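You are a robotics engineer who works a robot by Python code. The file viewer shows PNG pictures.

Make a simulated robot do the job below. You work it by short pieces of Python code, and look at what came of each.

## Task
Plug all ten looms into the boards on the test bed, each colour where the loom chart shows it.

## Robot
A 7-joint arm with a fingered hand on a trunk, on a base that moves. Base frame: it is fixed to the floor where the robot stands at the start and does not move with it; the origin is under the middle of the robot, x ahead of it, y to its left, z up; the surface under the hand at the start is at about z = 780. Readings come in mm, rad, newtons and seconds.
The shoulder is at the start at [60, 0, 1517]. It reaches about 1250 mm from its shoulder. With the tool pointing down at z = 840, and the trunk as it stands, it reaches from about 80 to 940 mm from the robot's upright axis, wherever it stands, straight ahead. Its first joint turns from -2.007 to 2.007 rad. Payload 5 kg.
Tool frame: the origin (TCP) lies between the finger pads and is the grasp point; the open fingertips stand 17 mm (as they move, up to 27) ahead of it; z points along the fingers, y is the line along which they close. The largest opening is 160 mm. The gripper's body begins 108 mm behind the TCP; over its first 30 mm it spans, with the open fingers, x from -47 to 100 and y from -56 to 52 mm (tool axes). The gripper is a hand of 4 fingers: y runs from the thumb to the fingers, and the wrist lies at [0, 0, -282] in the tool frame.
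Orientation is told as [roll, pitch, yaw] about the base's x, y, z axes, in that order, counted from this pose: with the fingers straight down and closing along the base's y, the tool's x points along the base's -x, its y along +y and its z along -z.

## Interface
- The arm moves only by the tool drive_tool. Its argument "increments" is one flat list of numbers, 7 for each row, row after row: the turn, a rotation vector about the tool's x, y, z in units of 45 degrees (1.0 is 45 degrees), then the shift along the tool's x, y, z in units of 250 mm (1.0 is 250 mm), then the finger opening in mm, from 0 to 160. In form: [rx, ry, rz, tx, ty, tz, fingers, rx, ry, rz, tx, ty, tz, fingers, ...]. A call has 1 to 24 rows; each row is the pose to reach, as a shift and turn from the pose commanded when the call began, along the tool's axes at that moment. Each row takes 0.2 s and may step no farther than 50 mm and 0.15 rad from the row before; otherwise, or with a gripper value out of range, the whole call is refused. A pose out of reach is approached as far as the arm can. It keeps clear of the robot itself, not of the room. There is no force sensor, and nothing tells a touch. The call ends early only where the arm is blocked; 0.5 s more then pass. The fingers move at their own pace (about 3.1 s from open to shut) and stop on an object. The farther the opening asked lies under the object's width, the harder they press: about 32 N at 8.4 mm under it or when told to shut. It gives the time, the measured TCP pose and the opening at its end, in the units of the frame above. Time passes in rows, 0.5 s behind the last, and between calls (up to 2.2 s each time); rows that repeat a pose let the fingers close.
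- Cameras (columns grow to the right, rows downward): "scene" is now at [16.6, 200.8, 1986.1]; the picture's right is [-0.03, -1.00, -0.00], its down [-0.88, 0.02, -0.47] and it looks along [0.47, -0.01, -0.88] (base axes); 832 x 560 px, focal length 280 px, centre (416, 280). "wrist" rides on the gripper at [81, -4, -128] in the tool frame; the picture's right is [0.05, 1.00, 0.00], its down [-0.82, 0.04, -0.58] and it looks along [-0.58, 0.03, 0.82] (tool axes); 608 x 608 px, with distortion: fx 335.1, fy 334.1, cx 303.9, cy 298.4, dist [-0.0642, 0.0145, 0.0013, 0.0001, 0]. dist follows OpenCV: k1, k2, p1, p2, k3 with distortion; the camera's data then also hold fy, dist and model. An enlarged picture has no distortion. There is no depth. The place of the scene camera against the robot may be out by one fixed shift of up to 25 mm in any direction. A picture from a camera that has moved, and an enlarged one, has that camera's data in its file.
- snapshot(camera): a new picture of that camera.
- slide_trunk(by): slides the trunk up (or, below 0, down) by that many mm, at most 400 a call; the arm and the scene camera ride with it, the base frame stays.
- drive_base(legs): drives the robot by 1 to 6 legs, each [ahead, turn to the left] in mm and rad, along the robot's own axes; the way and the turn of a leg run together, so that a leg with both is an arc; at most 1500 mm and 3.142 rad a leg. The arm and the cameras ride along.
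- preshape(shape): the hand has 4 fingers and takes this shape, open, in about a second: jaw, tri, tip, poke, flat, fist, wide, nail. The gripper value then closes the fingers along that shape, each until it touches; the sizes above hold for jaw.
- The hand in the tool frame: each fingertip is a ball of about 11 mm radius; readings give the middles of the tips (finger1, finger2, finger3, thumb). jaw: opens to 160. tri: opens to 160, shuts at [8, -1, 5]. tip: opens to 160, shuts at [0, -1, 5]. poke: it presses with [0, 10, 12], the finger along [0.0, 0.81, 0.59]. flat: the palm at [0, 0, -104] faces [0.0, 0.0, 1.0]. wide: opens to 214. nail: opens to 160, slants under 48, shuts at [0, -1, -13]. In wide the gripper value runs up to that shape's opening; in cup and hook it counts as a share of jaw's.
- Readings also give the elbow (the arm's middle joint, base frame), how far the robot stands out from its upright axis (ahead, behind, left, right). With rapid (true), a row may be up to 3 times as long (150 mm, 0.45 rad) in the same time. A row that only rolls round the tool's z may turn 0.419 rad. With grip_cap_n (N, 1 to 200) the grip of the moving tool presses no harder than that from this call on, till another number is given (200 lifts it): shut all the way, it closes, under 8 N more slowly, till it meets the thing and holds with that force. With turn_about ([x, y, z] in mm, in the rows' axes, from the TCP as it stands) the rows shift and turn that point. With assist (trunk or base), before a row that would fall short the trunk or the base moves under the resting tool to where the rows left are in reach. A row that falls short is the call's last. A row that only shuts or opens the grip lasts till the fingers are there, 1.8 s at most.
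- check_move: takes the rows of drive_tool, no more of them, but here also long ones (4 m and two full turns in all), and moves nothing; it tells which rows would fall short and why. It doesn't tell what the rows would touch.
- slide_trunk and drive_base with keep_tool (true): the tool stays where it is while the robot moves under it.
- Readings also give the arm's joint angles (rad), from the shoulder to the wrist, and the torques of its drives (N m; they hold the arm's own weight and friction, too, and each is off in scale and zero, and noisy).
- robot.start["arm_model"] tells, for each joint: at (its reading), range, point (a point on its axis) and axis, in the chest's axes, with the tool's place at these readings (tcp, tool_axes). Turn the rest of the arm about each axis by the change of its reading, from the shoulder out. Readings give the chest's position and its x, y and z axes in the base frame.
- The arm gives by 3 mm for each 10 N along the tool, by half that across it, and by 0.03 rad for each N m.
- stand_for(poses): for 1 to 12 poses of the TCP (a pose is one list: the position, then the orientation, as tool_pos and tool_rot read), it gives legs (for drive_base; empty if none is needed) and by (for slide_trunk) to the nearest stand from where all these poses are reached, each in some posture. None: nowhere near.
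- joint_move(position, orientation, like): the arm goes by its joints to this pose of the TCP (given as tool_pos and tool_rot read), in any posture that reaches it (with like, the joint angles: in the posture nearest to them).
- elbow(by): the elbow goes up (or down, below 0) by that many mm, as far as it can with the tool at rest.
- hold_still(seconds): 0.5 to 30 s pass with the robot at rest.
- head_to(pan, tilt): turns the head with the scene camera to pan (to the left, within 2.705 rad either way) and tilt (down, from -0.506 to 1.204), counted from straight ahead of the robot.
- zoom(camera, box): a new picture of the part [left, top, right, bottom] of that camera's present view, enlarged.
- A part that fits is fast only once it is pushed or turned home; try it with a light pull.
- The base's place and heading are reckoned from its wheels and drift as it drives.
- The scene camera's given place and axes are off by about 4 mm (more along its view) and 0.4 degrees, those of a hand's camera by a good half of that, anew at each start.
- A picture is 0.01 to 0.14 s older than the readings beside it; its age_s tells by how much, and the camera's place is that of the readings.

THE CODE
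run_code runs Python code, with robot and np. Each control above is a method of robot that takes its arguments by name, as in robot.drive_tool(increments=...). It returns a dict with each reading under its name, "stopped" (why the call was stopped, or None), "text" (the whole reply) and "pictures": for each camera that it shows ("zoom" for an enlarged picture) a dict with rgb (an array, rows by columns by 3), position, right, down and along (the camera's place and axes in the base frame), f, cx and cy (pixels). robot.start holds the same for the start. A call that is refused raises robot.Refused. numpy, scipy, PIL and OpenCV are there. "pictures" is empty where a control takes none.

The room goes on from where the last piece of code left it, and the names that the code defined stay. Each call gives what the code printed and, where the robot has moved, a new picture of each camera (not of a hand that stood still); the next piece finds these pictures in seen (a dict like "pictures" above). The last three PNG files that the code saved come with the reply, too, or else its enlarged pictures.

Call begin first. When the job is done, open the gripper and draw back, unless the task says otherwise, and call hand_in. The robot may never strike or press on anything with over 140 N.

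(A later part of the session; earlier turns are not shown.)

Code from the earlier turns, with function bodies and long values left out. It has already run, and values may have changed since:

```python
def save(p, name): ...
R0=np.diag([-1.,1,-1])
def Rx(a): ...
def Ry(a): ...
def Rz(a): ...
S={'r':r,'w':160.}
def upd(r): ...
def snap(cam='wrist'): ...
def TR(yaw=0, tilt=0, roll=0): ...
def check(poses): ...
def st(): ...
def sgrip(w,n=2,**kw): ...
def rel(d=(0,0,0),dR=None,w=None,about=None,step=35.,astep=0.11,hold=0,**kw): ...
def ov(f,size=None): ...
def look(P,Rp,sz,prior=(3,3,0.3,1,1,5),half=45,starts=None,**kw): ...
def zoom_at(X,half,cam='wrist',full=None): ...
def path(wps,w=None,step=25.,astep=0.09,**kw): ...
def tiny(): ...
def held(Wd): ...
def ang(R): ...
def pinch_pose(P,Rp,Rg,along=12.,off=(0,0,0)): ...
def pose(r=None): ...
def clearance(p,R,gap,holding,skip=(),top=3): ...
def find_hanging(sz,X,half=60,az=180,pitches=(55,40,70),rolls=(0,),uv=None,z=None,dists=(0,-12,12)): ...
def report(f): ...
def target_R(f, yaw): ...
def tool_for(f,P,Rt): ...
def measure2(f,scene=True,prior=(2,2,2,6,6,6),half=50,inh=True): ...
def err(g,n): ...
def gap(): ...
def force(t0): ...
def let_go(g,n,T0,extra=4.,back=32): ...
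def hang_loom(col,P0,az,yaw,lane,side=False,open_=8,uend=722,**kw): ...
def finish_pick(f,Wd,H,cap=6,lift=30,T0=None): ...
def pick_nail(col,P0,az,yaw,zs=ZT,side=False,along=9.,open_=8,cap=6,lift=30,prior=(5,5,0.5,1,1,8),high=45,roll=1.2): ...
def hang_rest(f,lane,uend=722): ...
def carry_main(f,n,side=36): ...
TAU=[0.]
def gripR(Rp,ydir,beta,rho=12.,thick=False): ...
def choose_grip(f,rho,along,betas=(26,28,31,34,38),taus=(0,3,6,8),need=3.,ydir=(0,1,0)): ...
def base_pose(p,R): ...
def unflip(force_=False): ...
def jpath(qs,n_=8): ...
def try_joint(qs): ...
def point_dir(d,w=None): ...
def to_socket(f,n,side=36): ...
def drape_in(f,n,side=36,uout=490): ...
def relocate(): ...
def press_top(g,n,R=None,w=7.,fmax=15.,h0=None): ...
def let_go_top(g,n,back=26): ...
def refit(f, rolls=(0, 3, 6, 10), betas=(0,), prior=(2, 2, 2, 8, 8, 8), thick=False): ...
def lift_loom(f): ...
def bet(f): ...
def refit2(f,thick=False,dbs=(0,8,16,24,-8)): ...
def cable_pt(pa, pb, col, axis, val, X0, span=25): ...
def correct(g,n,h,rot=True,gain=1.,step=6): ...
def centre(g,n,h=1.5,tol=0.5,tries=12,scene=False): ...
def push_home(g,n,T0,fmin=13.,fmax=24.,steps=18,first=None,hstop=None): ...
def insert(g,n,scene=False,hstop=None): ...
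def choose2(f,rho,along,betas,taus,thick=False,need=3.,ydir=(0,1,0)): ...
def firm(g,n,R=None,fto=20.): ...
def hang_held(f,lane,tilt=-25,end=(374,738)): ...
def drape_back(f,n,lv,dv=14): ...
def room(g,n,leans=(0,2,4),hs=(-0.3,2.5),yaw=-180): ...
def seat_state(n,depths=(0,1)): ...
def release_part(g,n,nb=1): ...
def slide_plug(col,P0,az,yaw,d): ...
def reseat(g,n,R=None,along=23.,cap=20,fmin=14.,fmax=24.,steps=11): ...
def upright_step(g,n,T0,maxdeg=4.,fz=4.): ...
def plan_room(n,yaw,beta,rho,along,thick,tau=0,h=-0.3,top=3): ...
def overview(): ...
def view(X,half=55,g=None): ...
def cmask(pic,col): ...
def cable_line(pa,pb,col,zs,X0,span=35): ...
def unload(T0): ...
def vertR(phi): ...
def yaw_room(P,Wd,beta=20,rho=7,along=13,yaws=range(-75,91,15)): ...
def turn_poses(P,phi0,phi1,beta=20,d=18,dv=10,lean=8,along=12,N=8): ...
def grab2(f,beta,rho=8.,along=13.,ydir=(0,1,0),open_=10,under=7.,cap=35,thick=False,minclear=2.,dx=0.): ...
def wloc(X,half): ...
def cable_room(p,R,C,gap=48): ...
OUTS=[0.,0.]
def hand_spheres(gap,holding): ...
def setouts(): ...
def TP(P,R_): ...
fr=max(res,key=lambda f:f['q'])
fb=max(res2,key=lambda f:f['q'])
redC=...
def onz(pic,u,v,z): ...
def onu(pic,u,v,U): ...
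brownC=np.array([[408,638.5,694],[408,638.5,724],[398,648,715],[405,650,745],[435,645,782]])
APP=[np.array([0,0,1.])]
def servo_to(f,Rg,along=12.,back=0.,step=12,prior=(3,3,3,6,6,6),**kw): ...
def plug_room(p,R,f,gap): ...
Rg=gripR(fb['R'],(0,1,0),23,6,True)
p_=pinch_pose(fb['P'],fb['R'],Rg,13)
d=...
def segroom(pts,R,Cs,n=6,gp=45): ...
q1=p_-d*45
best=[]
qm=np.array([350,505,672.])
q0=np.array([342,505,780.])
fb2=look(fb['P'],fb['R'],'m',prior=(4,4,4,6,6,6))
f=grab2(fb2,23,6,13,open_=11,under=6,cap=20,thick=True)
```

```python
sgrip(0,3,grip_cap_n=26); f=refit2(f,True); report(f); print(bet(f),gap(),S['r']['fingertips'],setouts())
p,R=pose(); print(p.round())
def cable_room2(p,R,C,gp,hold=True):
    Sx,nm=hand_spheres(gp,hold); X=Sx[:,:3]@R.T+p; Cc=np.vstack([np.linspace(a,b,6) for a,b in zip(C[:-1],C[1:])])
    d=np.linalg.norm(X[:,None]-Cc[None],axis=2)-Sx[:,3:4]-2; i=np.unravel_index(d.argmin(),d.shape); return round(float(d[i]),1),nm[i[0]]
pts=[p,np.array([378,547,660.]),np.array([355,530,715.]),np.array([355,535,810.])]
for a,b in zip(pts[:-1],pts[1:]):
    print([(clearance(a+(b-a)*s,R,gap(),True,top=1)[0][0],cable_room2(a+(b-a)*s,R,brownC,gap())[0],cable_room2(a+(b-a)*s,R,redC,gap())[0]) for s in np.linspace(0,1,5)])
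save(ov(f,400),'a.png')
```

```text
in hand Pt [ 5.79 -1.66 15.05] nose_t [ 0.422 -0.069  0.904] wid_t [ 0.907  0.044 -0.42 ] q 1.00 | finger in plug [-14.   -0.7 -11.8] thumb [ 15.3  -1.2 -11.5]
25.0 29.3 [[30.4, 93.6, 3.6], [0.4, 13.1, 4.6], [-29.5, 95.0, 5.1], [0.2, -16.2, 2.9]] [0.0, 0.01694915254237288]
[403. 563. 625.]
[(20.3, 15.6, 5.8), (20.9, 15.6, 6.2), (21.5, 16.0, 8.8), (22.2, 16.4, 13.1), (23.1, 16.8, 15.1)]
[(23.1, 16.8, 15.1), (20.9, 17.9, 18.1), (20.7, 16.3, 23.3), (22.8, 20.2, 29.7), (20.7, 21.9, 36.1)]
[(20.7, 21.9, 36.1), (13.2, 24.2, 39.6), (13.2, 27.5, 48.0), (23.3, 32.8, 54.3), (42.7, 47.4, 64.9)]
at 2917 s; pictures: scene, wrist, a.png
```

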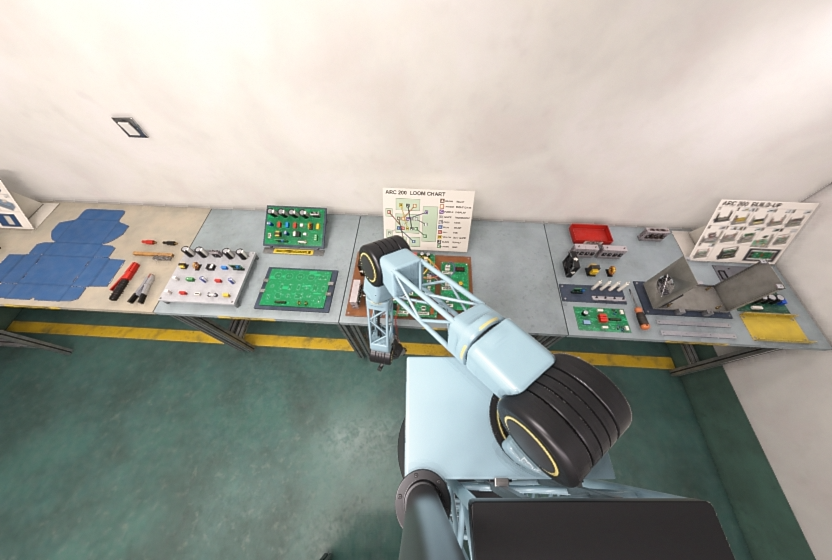

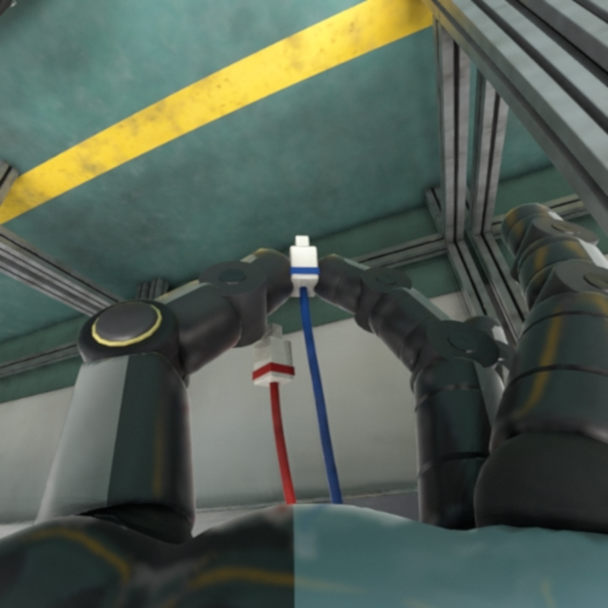

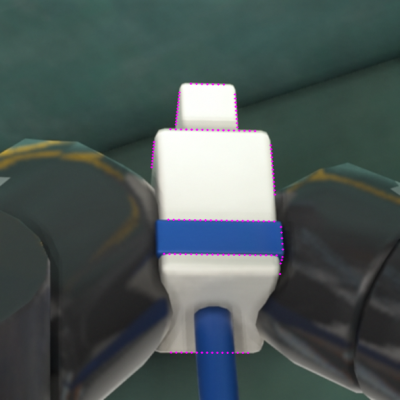

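```python
R2=TR(-10,-22,5)
r=path([(pts[1],R),(np.array([358,538,715.]),R),(np.array([358,545,810.]),R2),(np.array([400,545,885.]),TR(0,-22,4))],step=16); held(12); st(); print(gap())
z=zoom_at([520,520,800],62,'scene'); save(z,'a.png')
```

```text
t 2921.4 p [400.8 543.8 885.5] z [ 0.373  0.065 -0.926] y [-0.     0.998  0.07 ] w 10.6 q [-0.592, 1.255, 0.216, 2.224, 0.576, -0.773, -1.379] trunk 158.0
29.3
at 2921 s; pictures: scene, wrist, a.png
```

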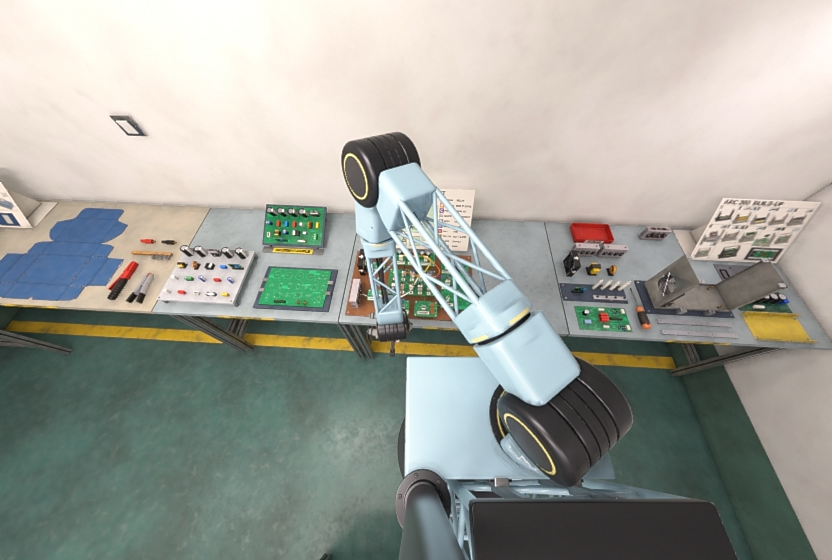

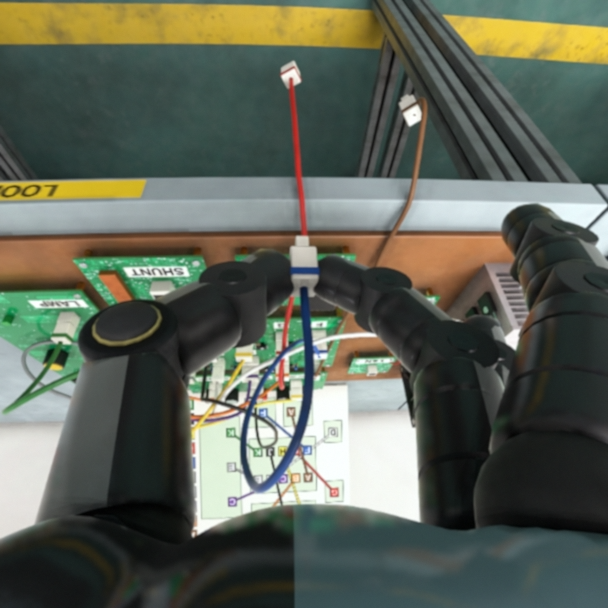

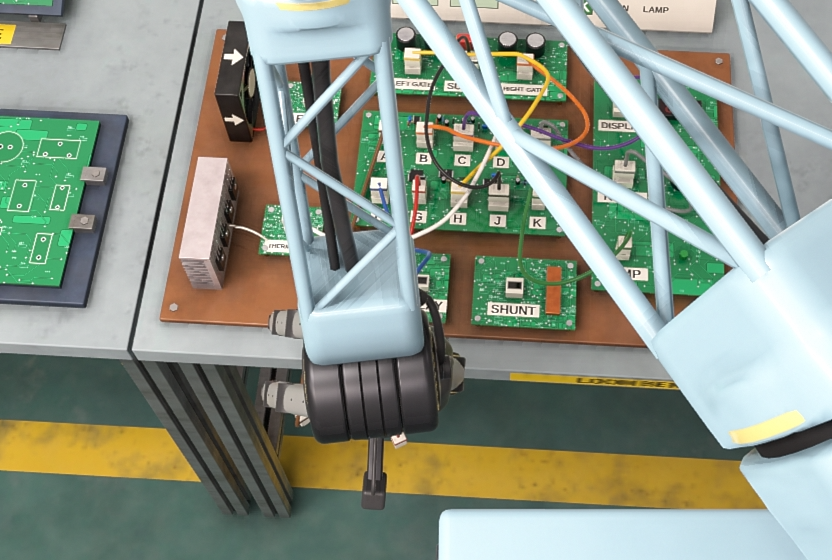

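```python
zs=z
Rt,Rp=target_R(f,90); print(Rt.round(2))
r=path([(np.array([455,520,915.]),TR(45,-24,4)),(tool_for(f,[490,490,905],Rt),Rt)],step=16); held(12); st(); print(gap())
w=wloc([520,400,880],150); save(w,'b.png')
for ax,val,X0 in [(0,590,[590,415,870]),(0,560,[560,420,890]),(0,530,[530,420,900]),(0,505,[505,415,900]),(1,400,[490,400,900]),(1,380,[490,380,900]),(1,360,[500,360,890]),(1,345,[520,345,880])]:
    print(ax,val,cable_pt(zs,w,'green',ax,val,X0,span=35))
```

```text
[[ 0.01 -1.   -0.08]
 [-0.91 -0.05  0.42]
 [-0.42  0.07 -0.9 ]]
t 2925.6 p [487.7 490.3 920.4] z [-0.079  0.417 -0.906] y [-0.997 -0.042  0.068] w 10.4 q [-0.028, 1.168, 0.232, 2.079, -1.192, -0.243, -1.805] trunk 164.0
29.3
0 590 (array([590. , 432.2, 840.1]), array([0. , 2.3, 3.5]), 38)
0 560 (array([560. , 424.2, 876.5]), array([ 0. ,  8.7, 12.2]), 957)
0 530 (array([530. , 413.6, 911.6]), array([ 0. , 11.3,  9.9]), 104)
0 505 (array([505. , 418.2, 879.2]), array([ 0. , 12.3, 11.4]), 362)
1 400 (array([497.1, 400. , 908.1]), array([ 5.3,  0. , 11. ]), 154)
1 380 None
1 360 None
1 345 None
at 2926 s; pictures: scene, wrist, b.png
```

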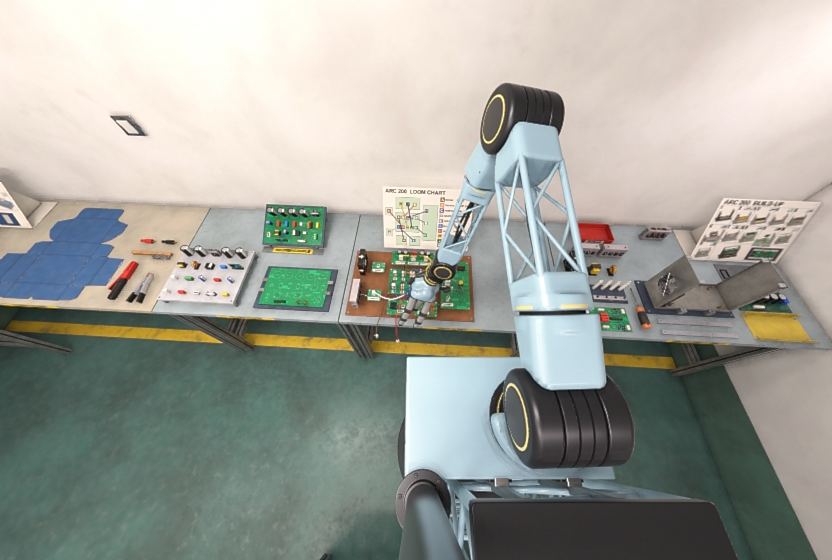

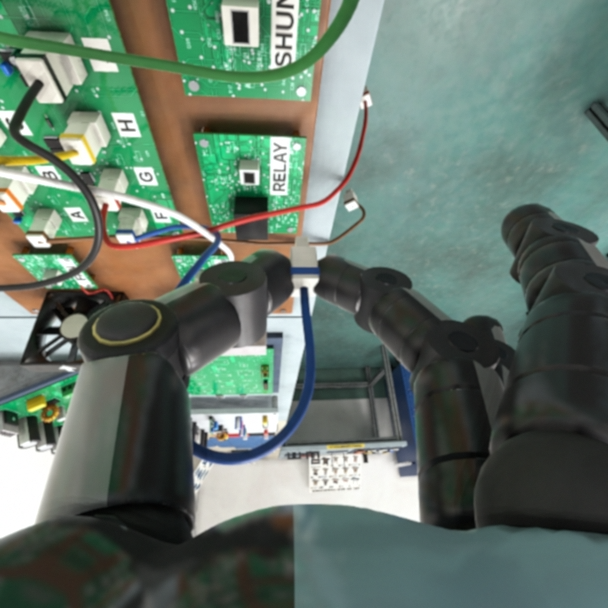

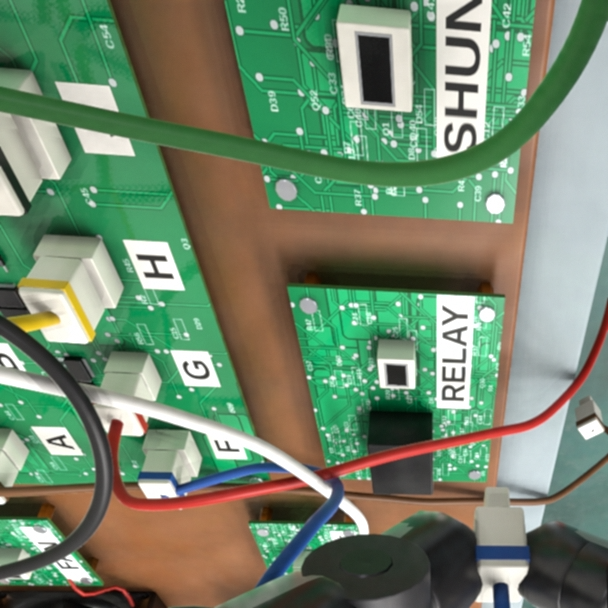

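```python
g=measure2(f,False); print(err(g,'SH'),g['Pt'].round(1)); f=g if g['q']>0.85 else f
Rt,Rp=target_R(f,90); p,R=pose(); off=g['tp']-p; print(off.round(1))
for P in ([515,485,836],[517,460,832],[517,433,830],[517,433,813.2]): print(P,clearance(tool_for(f,P,Rt),Rt,gap(),True,skip=('sSH','pSH'),top=2))
T0=S['r']['joint torques']
r=path([(TP([512,487,870],Rt),Rt),(TP([515,483,838],Rt),Rt)],step=10); held(12); print(force(T0).round(1)); save(snap('wrist'),'b.png')
r=path([(TP([517,458,833],Rt),Rt)],step=6); held(12); print(force(T0).round(1)); save(snap('wrist'),'c.png')
view([520,430,860],40)
```

```text
tip off [-30.08  58.36  83.56] lean(u,v) 0.4 -0.2 yaw -0.2 q 0.99 loc (121, np.float64(0.07)) [ 5.8 -1.6 14.8]
[-0.8  0.6  0.6]
[515, 485, 836] [(34.6, 'sREL', 'thumb'), (34.9, 'relb', 'thumb')]
[517, 460, 832] [(29.4, 'shb', 'thumb'), (41.2, 'bed', 'thumb')]
[517, 433, 830] [(27.4, 'shb', 'thumb'), (33.5, 'shunt', 'thumb')]
[517, 433, 813.2] [(10.6, 'shb', 'thumb'), (22.4, 'bed', 'thumb')]
[ 0.5 -0.9 -1.4]
[ 0.9 -0.6 -2.4]
at 2930 s; pictures: scene, wrist, b.png, c.png, a.png
```

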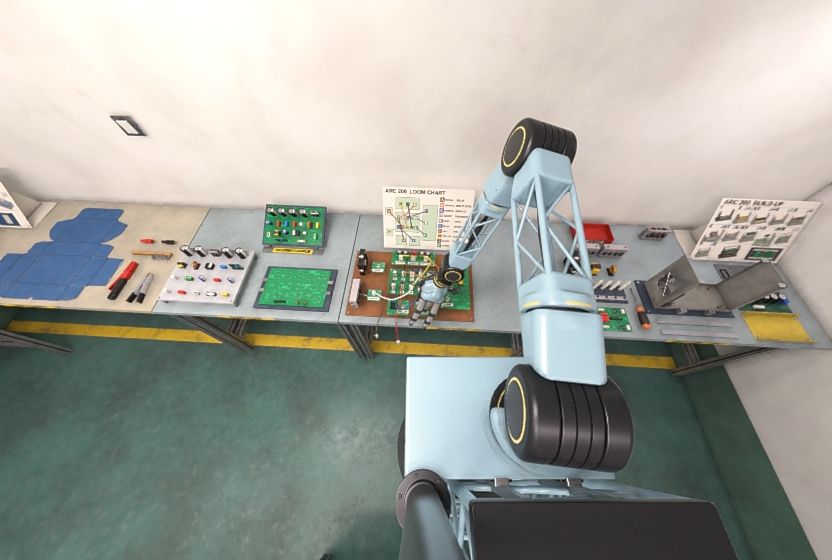

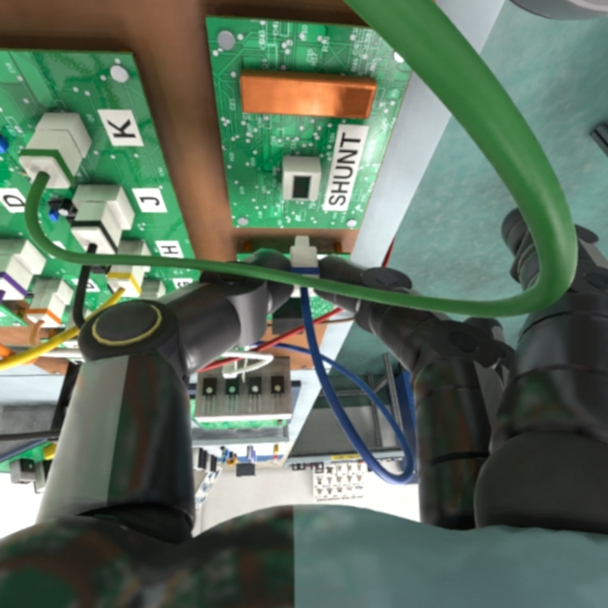

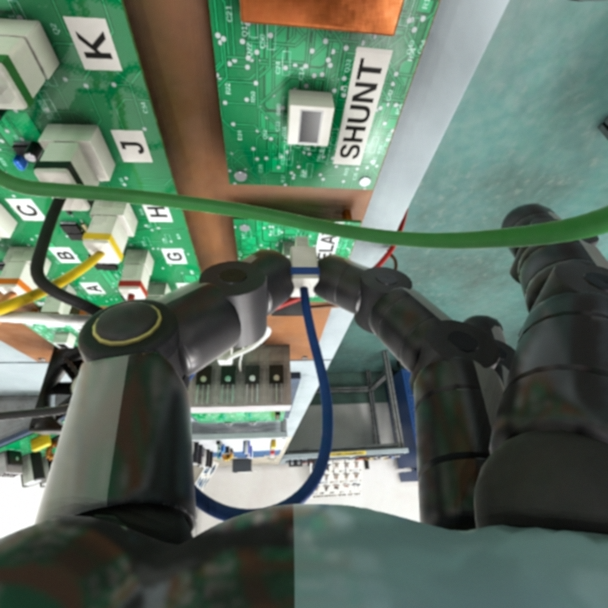

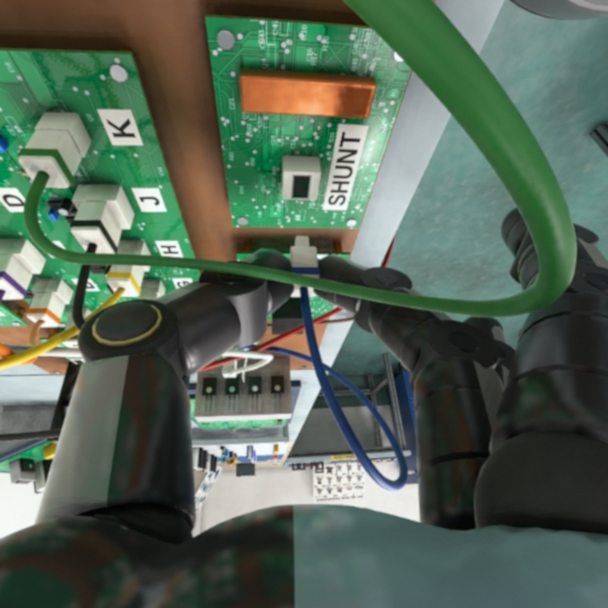

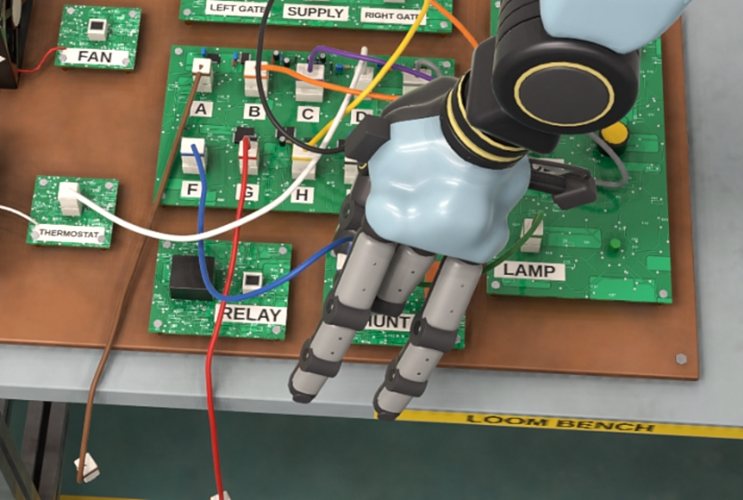

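```python
r=path([(TP([517,434,830],Rt),Rt)],step=5); held(12); print(force(T0).round(1)); save(snap('wrist'),'c.png')
g=measure2(f,False); print(err(g,'SH'),g['Pt'].round(1))
view([520,430,860],40,g)
```

```text
[ 0.3 -0.3 -1.8]
tip off [ 0.55 -0.92  6.75] lean(u,v) 0.5 -0.2 yaw 0.5 q 0.79 loc (107, np.float64(0.09)) [ 5.9 -1.6 14.7]
at 2932 s; pictures: scene, wrist, c.png, a.png
```

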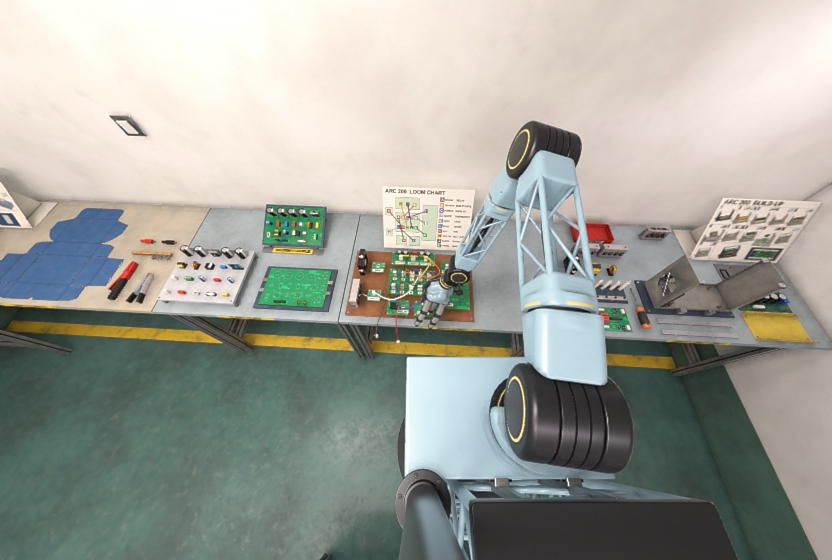

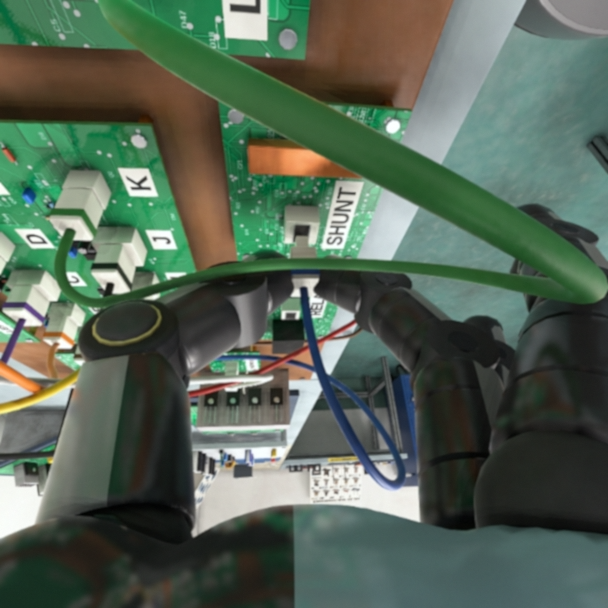

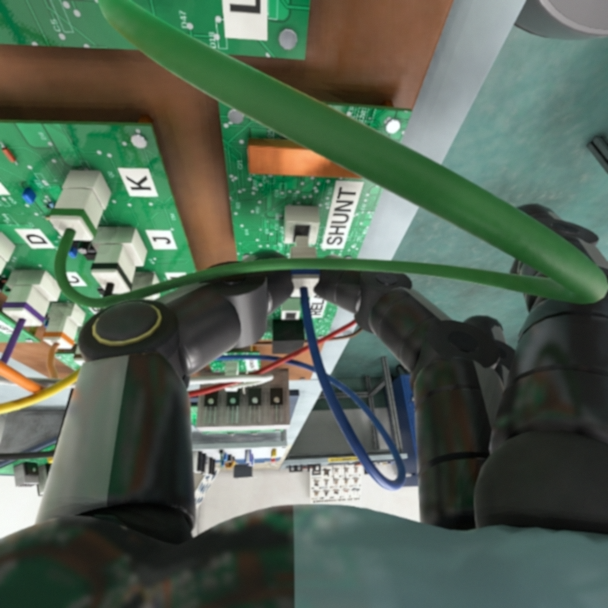

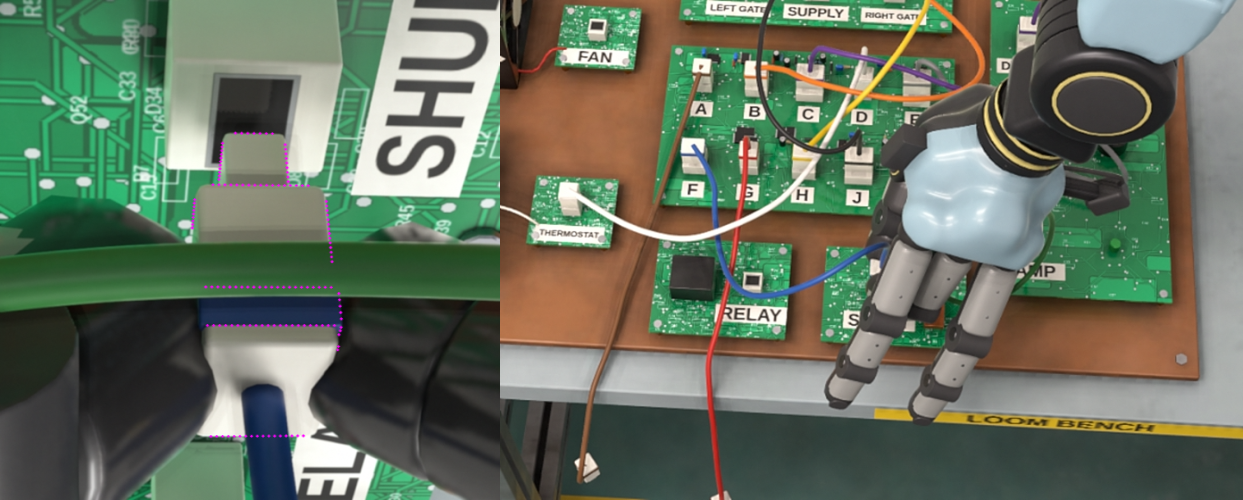

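```python
try:
    g=centre(g,'SH'); save(ov(g,400),'b.png')
    g,ok=insert(g,'SH'); print(ok)
except RuntimeError as e: print(e)
save(ov(g,500),'a.png')
```

```text
tip off [0.35 0.03 1.25] lean(u,v) 0.4 -0.3 yaw -0.1 q 0.90 loc (74, np.float64(0.1))
   tip off [0.35 0.03 1.25] lean(u,v) 0.4 -0.3 yaw -0.1 q 0.90 loc (74, np.float64(0.1))
   h 7.55 lean -0.7 -0.4 q 0.84 Pt [ 6.  -1.2 14.3] gap 29.3 F [-1.6  0.7 -0.2] (18.1, 'shb', 'thumb')
   h 6.83 lean -0.2 -0.5 q 0.82 Pt [ 5.9 -1.3 14.4] gap 29.3 F [-1.  -0.1  2.8] (17.4, 'shb', 'thumb')
   h 5.15 lean -0.1 -1.2 q 0.77 Pt [ 5.8 -1.2 14.5] gap 29.3 F [-0.4 -0.   4.6] (15.8, 'shb', 'thumb')
   h 4.52 lean -0.0 -1.3 q 0.72 Pt [ 5.8 -1.3 14.4] gap 29.3 F [-0.8 -1.2  9.6] (15.0, 'shb', 'thumb')
   h 1.85 lean 0.1 -1.3 q 0.77 Pt [ 5.7 -1.3 14.5] gap 29.3 F [-0.8 -0.9  8. ] (12.4, 'shb', 'thumb')
   h 0.05 lean 0.5 -0.8 q 0.92 Pt [ 5.6 -1.4 14.5] gap 29.3 F [-0.2 -0.5  7.9] (10.6, 'shb', 'thumb')
   h -0.15 lean 0.6 0.0 q 0.93 Pt [ 5.5 -1.4 14.3] gap 29.3 F [1.8 0.2 8.9] (10.2, 'shb', 'thumb')
   h -0.27 lean 0.4 0.1 q 0.90 Pt [ 5.4 -1.1 14. ] gap 27.9 F [-0.8 -0.6 15.9] (9.8, 'shb', 'thumb')
True
at 2938 s; pictures: scene, wrist, b.png, a.png
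```

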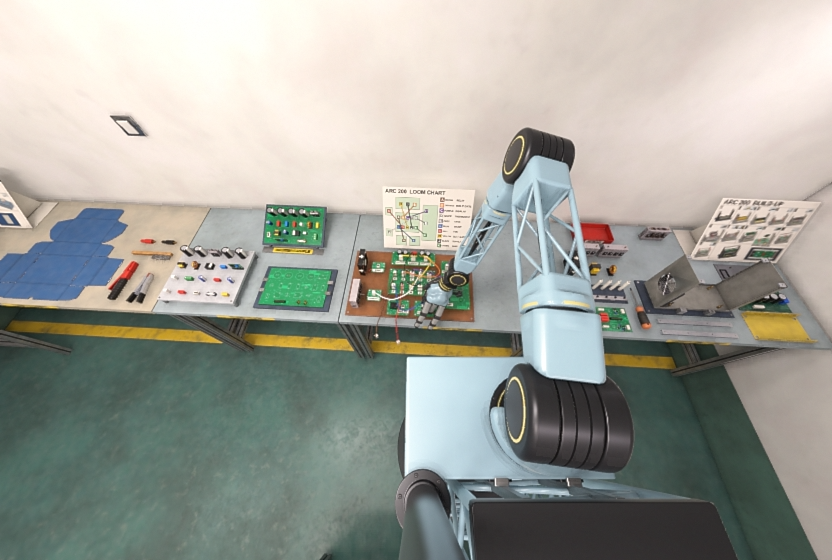

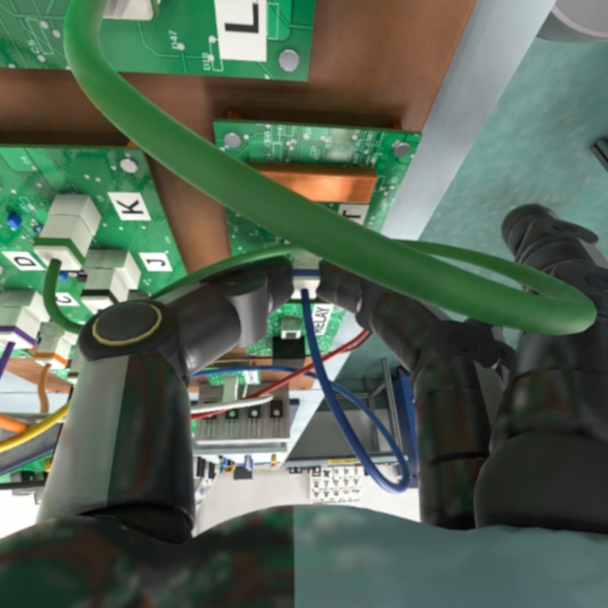

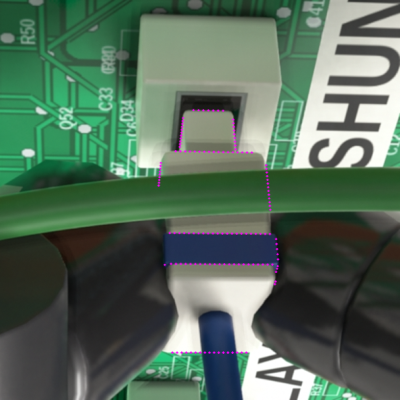

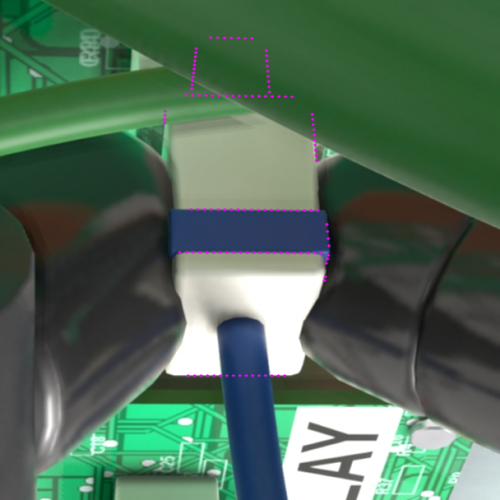

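```python
T0=g['T0']; g=let_go(g,'SH',T0,extra=4,back=28); print(force(T0).round(1)); save(snap('wrist'),'b.png')
rel([0,-6,40],step=8); print(force(T0).round(1)); view([520,430,860],40)
```

```text
open gap 38.9 off-centre 0.3 h -0.34
   SH final: h -0.79 lean 1.3 -1.2 q 0.88
[-0.2  0.2  0.1]
[-0.2 -0.2  0.8]
at 2944 s; pictures: scene, wrist, b.png, a.png
```

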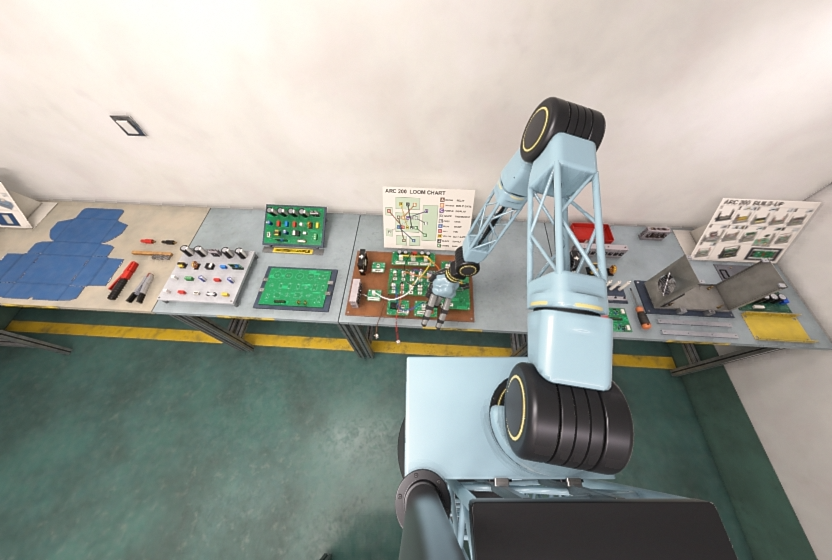

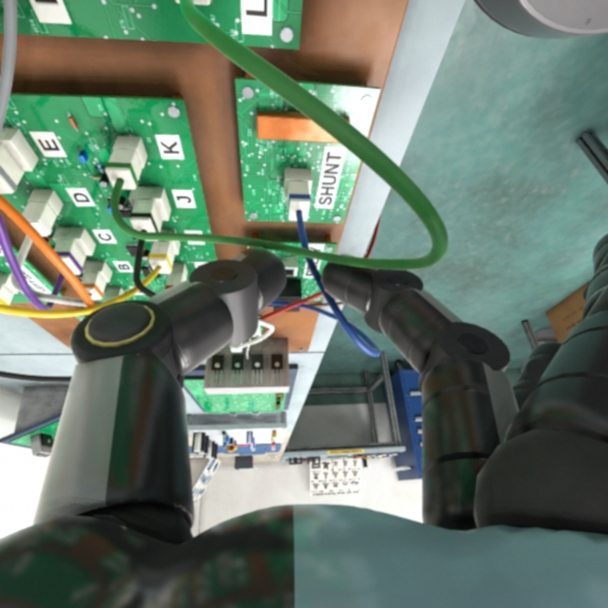

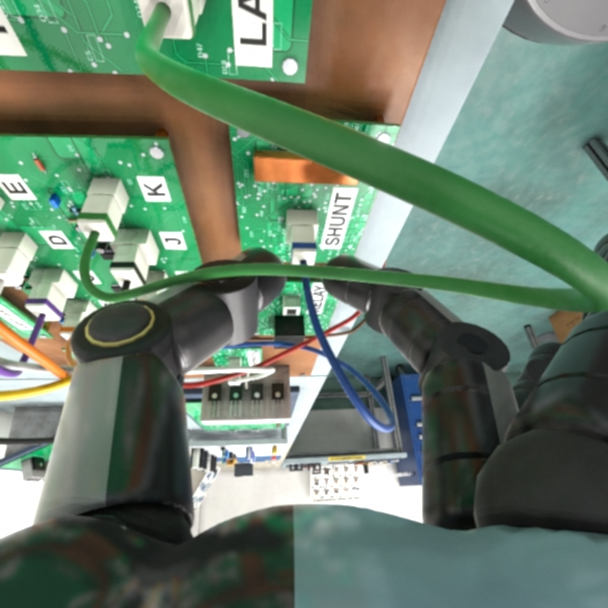

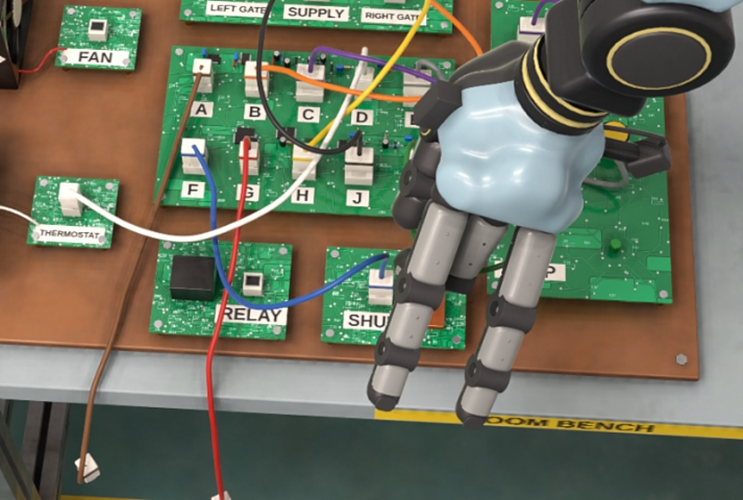

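```python
for n in ('SH','K','J'):
    s_=seat_state(n)
rel([0,4,70],step=12); print(force(T0).round(1)); save(snap('wrist'),'b.png')
r=path([((480,330,1020),TR(50,-15,0)),((480,120,1000),TR(-20,-10,0))],step=35,astep=0.12); st()
z=overview()
```

```text
SH h -0.31 lean 0.2 -0.6 q 0.88
   K h -0.54 lean -1.5 -1.4 q 0.88
   J h -0.00 lean 0.6 0.7 q 0.78
[-1.7 -0.7  4.4]
t 2949.9 p [ 481.3  122.4 1000. ] z [ 0.159 -0.051 -0.986] y [0.343 0.939 0.007] w 15.2 q [0.173, 0.925, -0.115, 2.386, -0.211, -0.339, -1.192] trunk 164.0
at 2950 s; pictures: scene, wrist, b.png, a.png
```

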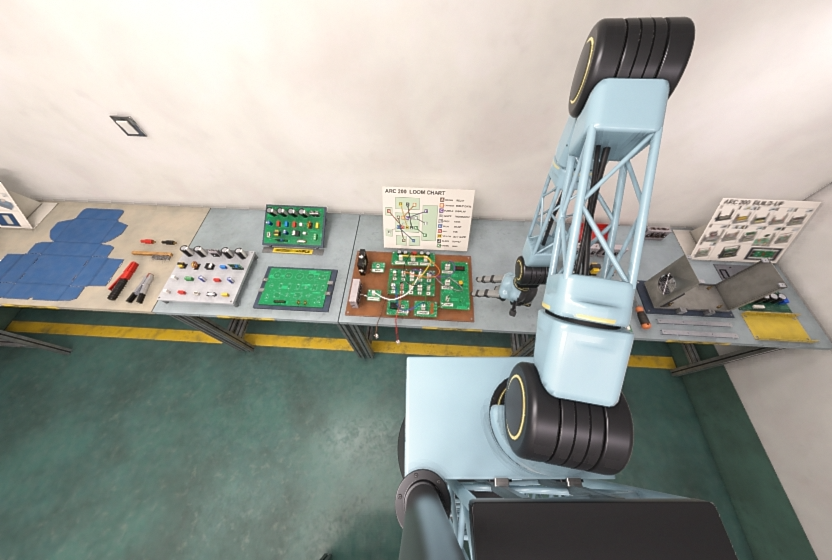

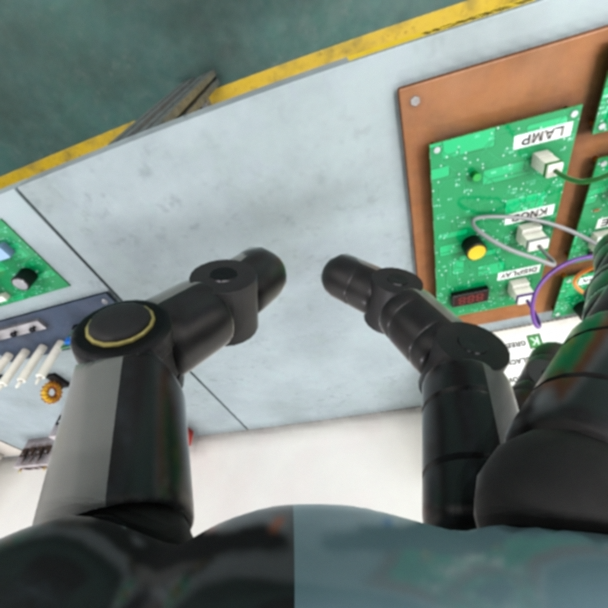

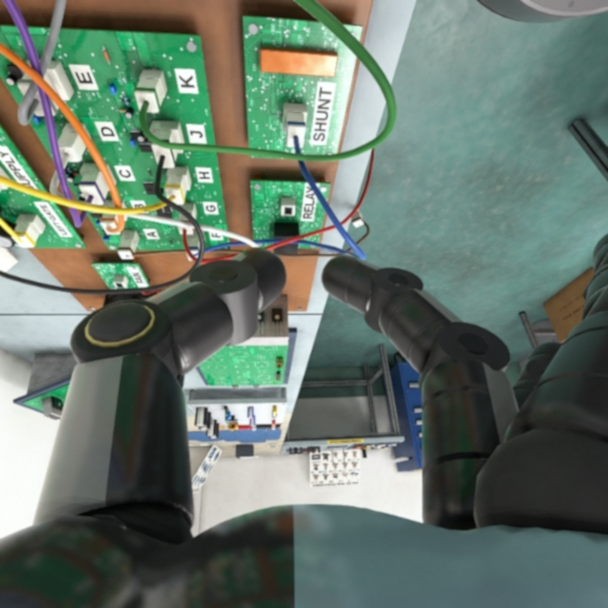

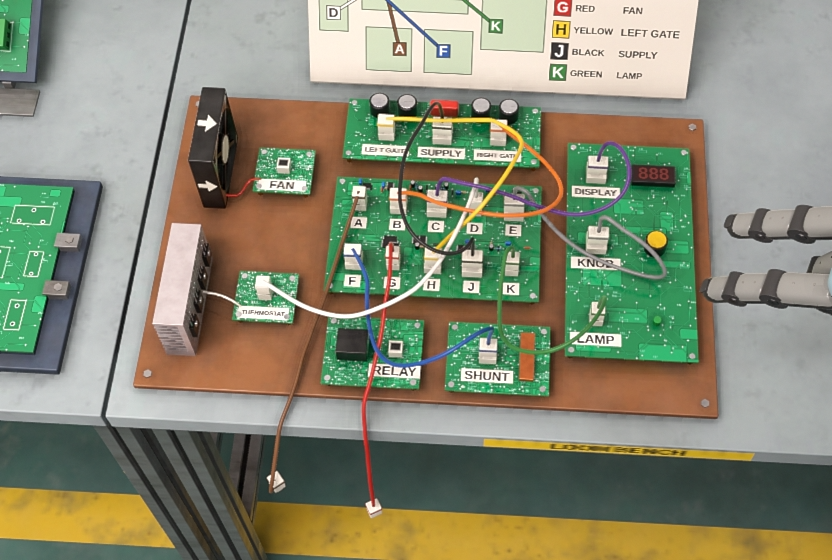

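```python
print(S['r']['fingertips'],S['w'])
P=fr['P']
for yaw in (-45,-38,-32,-26,80,92,100):
    res=[]
    for beta in (12,16,20,25,30,35):
        for rho in (-20,-14,-8,-3,2,7,12,18):
            Rg=Rz(yaw)@R0@Rx(-rho)@Ry(-beta); p_=pinch_pose(P,R0,Rg,13)
            c=min(clearance(p_,Rg,47,False,top=1)[0],clearance(p_,Rg,29,True,top=1)[0]); res.append((c[0],beta,rho,c[1],c[2]))
    print(yaw,sorted(res,reverse=True)[:3],[r for r in sorted(res,reverse=True) if r[1]<=20 and abs(r[2])<=8][:1])
tiny()
```

```text
[[29.3, 124.7, -15.2], [0.3, 17.7, 5.8], [-29.4, 125.5, -14.9], [0.9, -20.9, 4.1]] 16.0
-45 [(-13.1, 35, -20, 'beam', 'outer-30'), (-15.9, 35, -14, 'beam', 'outer-30'), (-16.7, 30, -20, 'beam', 'outer-30')] [(-27.7, 20, -8, 'beam', 'outer-30')]
-38 [(-6.0, 35, -20, 'beam', 'outer-30'), (-9.9, 35, -14, 'beam', 'outer-30'), (-10.9, 30, -20, 'beam', 'outer-30')] [(-21.9, 20, -8, 'beam', 'outer-30')]
-32 [(2.0, 35, -20, 'beam', 'outer-30'), (-2.4, 35, -14, 'beam', 'outer-30'), (-3.3, 30, -20, 'beam', 'outer-30')] [(-16.2, 20, -8, 'beam', 'outer-30')]
-26 [(10.7, 35, -20, 'beam', 'outer-30'), (5.6, 35, -14, 'beam', 'outer-30'), (5.2, 30, -20, 'beam', 'outer-30')] [(-11.6, 20, -8, 'beam', 'outer-30')]
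80 [(6.5, 30, -20, 'beam', 'thumb2'), (6.3, 35, -20, 'beam', 'thumb2'), (5.5, 25, -20, 'bench', 'thumb3')] [(-7.0, 20, -8, 'beam', 'thumb2')]
92 [(0.5, 25, -20, 'bench', 'thumb3'), (0.1, 30, -20, 'beam', 'thumb2'), (-0.3, 20, -20, 'bench', 'thumb3')] [(-12.2, 16, -8, 'bench', 'thumb3')]
100 [(-2.3, 12, -20, 'bench', 'thumb3'), (-2.7, 16, -20, 'bench', 'thumb3'), (-2.8, 20, -20, 'bench', 'thumb3')] [(-14.2, 12, -8, 'bench', 'thumb3')]
at 2950 s; pictures: t.png
```

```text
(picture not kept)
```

```python
upd(robot.elbow(by=300)); S['w']=24.
r=path([((400,330,960),TR(0,-12,0)),((365,520,860),TR(10,-14,0)),((365,535,760),TR(15,-16,0))],step=35); st()
z=zoom_at([408,543,652],32); res=[]
for ro in (-70,-50,-30,-10,20,40,60):
    res.append(find_hanging('s',[408,543,652],z=z,pitches=(85,),rolls=(ro,),dists=(0,-12,12)))
fr=max(res,key=lambda f:f['q']); save(ov(fr,600),'a.png')
```

```text
t 2954.3 p [364.6 533.5 756.2] z [ 0.266  0.067 -0.962] y [-0.254  0.967 -0.003] w 22.9 q [-0.764, 1.484, 0.047, 2.037, 0.33, -0.644, -1.3] trunk 164.0
 hanging [414.7 545.4 626.8] nose [-0.14 -0.03 -0.99] pitch 81.8 az -167.8 | wid [-0.95  0.27  0.13] 0.31
 hanging [403.7 542.8 643.9] nose [-0.01 -0.   -1.  ] pitch 89.2 az -167.9 | wid [-0.49  0.87  0.  ] 0.94
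 hanging [403.7 542.8 643.9] nose [-0.01 -0.   -1.  ] pitch 89.2 az -167.8 | wid [-0.49  0.87  0.  ] 0.94
 hanging [403.1 542.6 644.8] nose [-0.01 -0.01 -1.  ] pitch 89.4 az -142.2 | wid [-0.48  0.88 -0.  ] 0.99
 hanging [413.6 545.4 627.9] nose [-0.16 -0.02 -0.99] pitch 80.9 az -173.8 | wid [ 0.3   0.95 -0.07] 0.31
 hanging [395.5 540.5 656.2] nose [-0. -0. -1.] pitch 89.9 az -99.4 | wid [ 0.88  0.48 -0.  ] 0.75
 hanging [396.4 540.4 651.3] nose [-0.14 -0.05 -0.99] pitch 81.4 az -159.7 | wid [ 0.87  0.47 -0.15] 0.56
at 2954 s; pictures: scene, wrist, a.png
```

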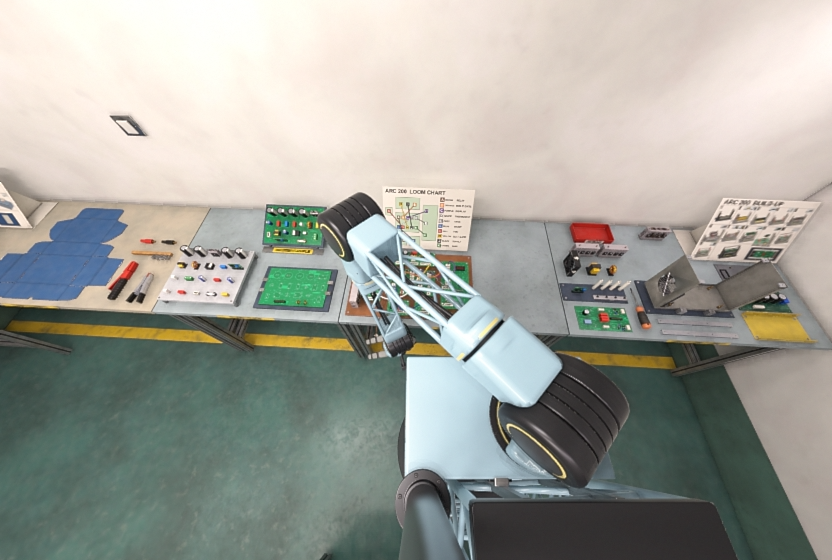

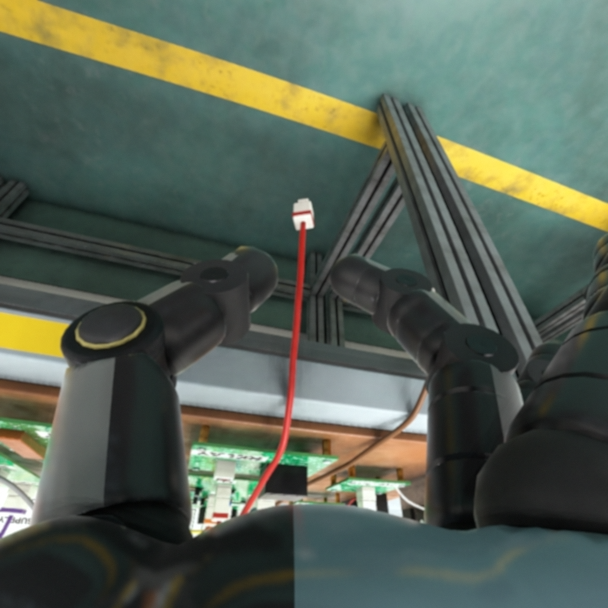

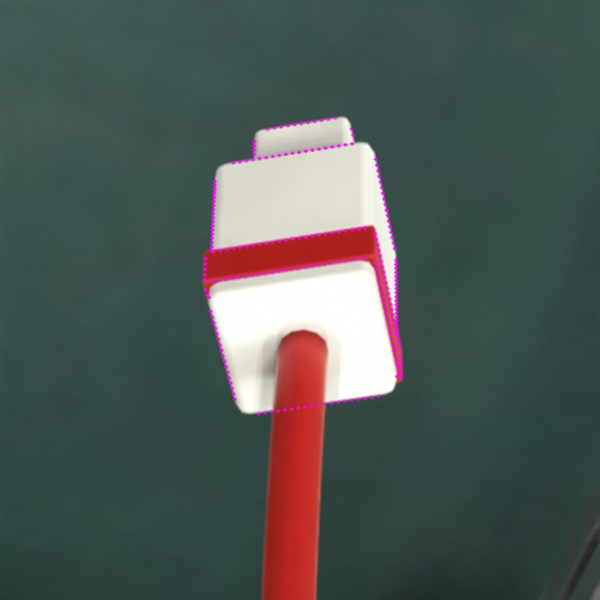

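```python
TAU[0]=0; OUTS[0]=OUTS[1]=0
Rg=gripR(fr['R'],(0,1,0),22,3,False); p_=pinch_pose(fr['P'],fr['R'],Rg,13)
print([(b,clearance(p_-Rg[:,2]*b,Rg,47,False,top=1)[0],cable_room(p_-Rg[:,2]*b,Rg,brownC,47)[0]) for b in (0,22,45,70)])
poses=[]
for s in np.linspace(0.2,1,5):
    Rp=Ry(-0*s)@Rz(45*s)@fr['R']; L=Ry(-10*s)
    R_=L@Rz(45*s)@Rg; P_=fr['P']+np.array([-22*min(1,2*s),-55*s,12*s]); q=pinch_pose(P_,L@Rp,R_,13); poses.append((q,R_))
    print(s,q.round(),R_[:,2].round(2),clearance(q,R_,47,False,top=1),clearance(q-R_[:,2]*30,R_,47,False,top=1))
print(check([(p_-Rg[:,2]*45,Rg),(p_,Rg)]+poses)); tiny()
```

```text
[(0, (17.9, 'bench', 'palm'), 21.9), (22, (28.4, 'bench', 'thumb3'), 29.4), (45, (27.1, 'bench', 'thumb2'), 39.4), (70, (34.1, 'bench', 'thumb2'), 52.0)]
0.2 [392. 532. 665.] [ 0.29  0.26 -0.92] [(24.8, 'bench', 'palm')] [(27.1, 'bench', 'thumb2')]
0.4 [382. 520. 667.] [ 0.28  0.3  -0.91] [(32.1, 'bench', 'palm')] [(27.4, 'bench', 'thumb2')]
0.6000000000000001 [377. 509. 669.] [ 0.26  0.33 -0.91] [(30.2, 'bench', 'thumb3')] [(24.2, 'bench', 'thumb2')]
0.8 [377. 498. 672.] [ 0.24  0.35 -0.91] [(23.7, 'bench', 'thumb3')] [(17.7, 'bench', 'thumb2')]
1.0 [376. 486. 674.] [ 0.22  0.36 -0.91] [(18.1, 'bench', 'thumb3')] [(12.8, 'bench', 'thumb2')]
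every row is in reach
fingertips at the last pose, as now bent (base frame): [[328.0, 435.0, 662.0], [437.0, 424.0, 666.0], [349.0, 486.0, 686.0], [478.0, 402.0, 675.0]]
at 2954 s; pictures: scene, wrist, t.png
```

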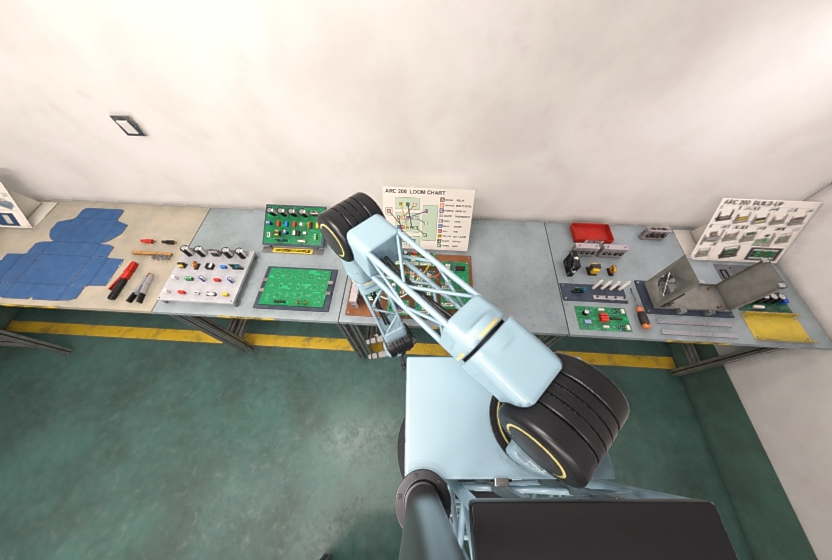

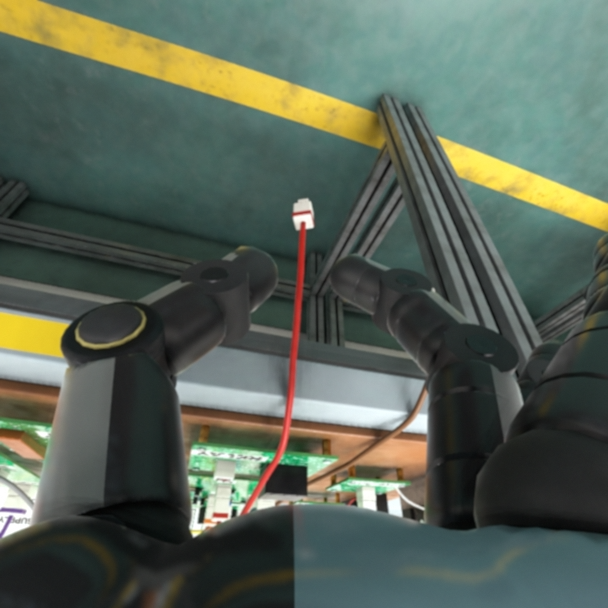

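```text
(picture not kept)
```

```python
f=grab2(fr,22,3,13,open_=11,under=6,cap=16,thick=False)
save(ov(f,500),'a.png')
```

```text
clear [(17.9, 'bench', 'palm'), (32.2, 'beam', 'thumb2')]
  back 45 [405.8 543.4 645.2] 0.94
  back 22 [405.6 542.6 644.7] 0.97
  back 0 [405.4 542.6 645.5] 0.95
 before Pt [ 4.76 -2.32 16.47] nose_t [ 0.376 -0.053  0.925] wid_t [0.022 0.999 0.048] q 0.96
 in hand Pt [ 5.29 -0.33 15.04] nose_t [ 0.43  -0.033  0.902] wid_t [-0.034  0.998  0.052] q 0.98 | finger in plug [  0.   15.2 -11.1] thumb [ -0.8 -15.9 -11.8]
 beta 25.5 gap 31.1 [[30.3, 105.7, 0.0], [-0.6, 15.2, 5.9], [-29.9, 99.9, 3.5], [0.0, -15.9, 5.3]]
at 2960 s; pictures: scene, wrist, a.png
```

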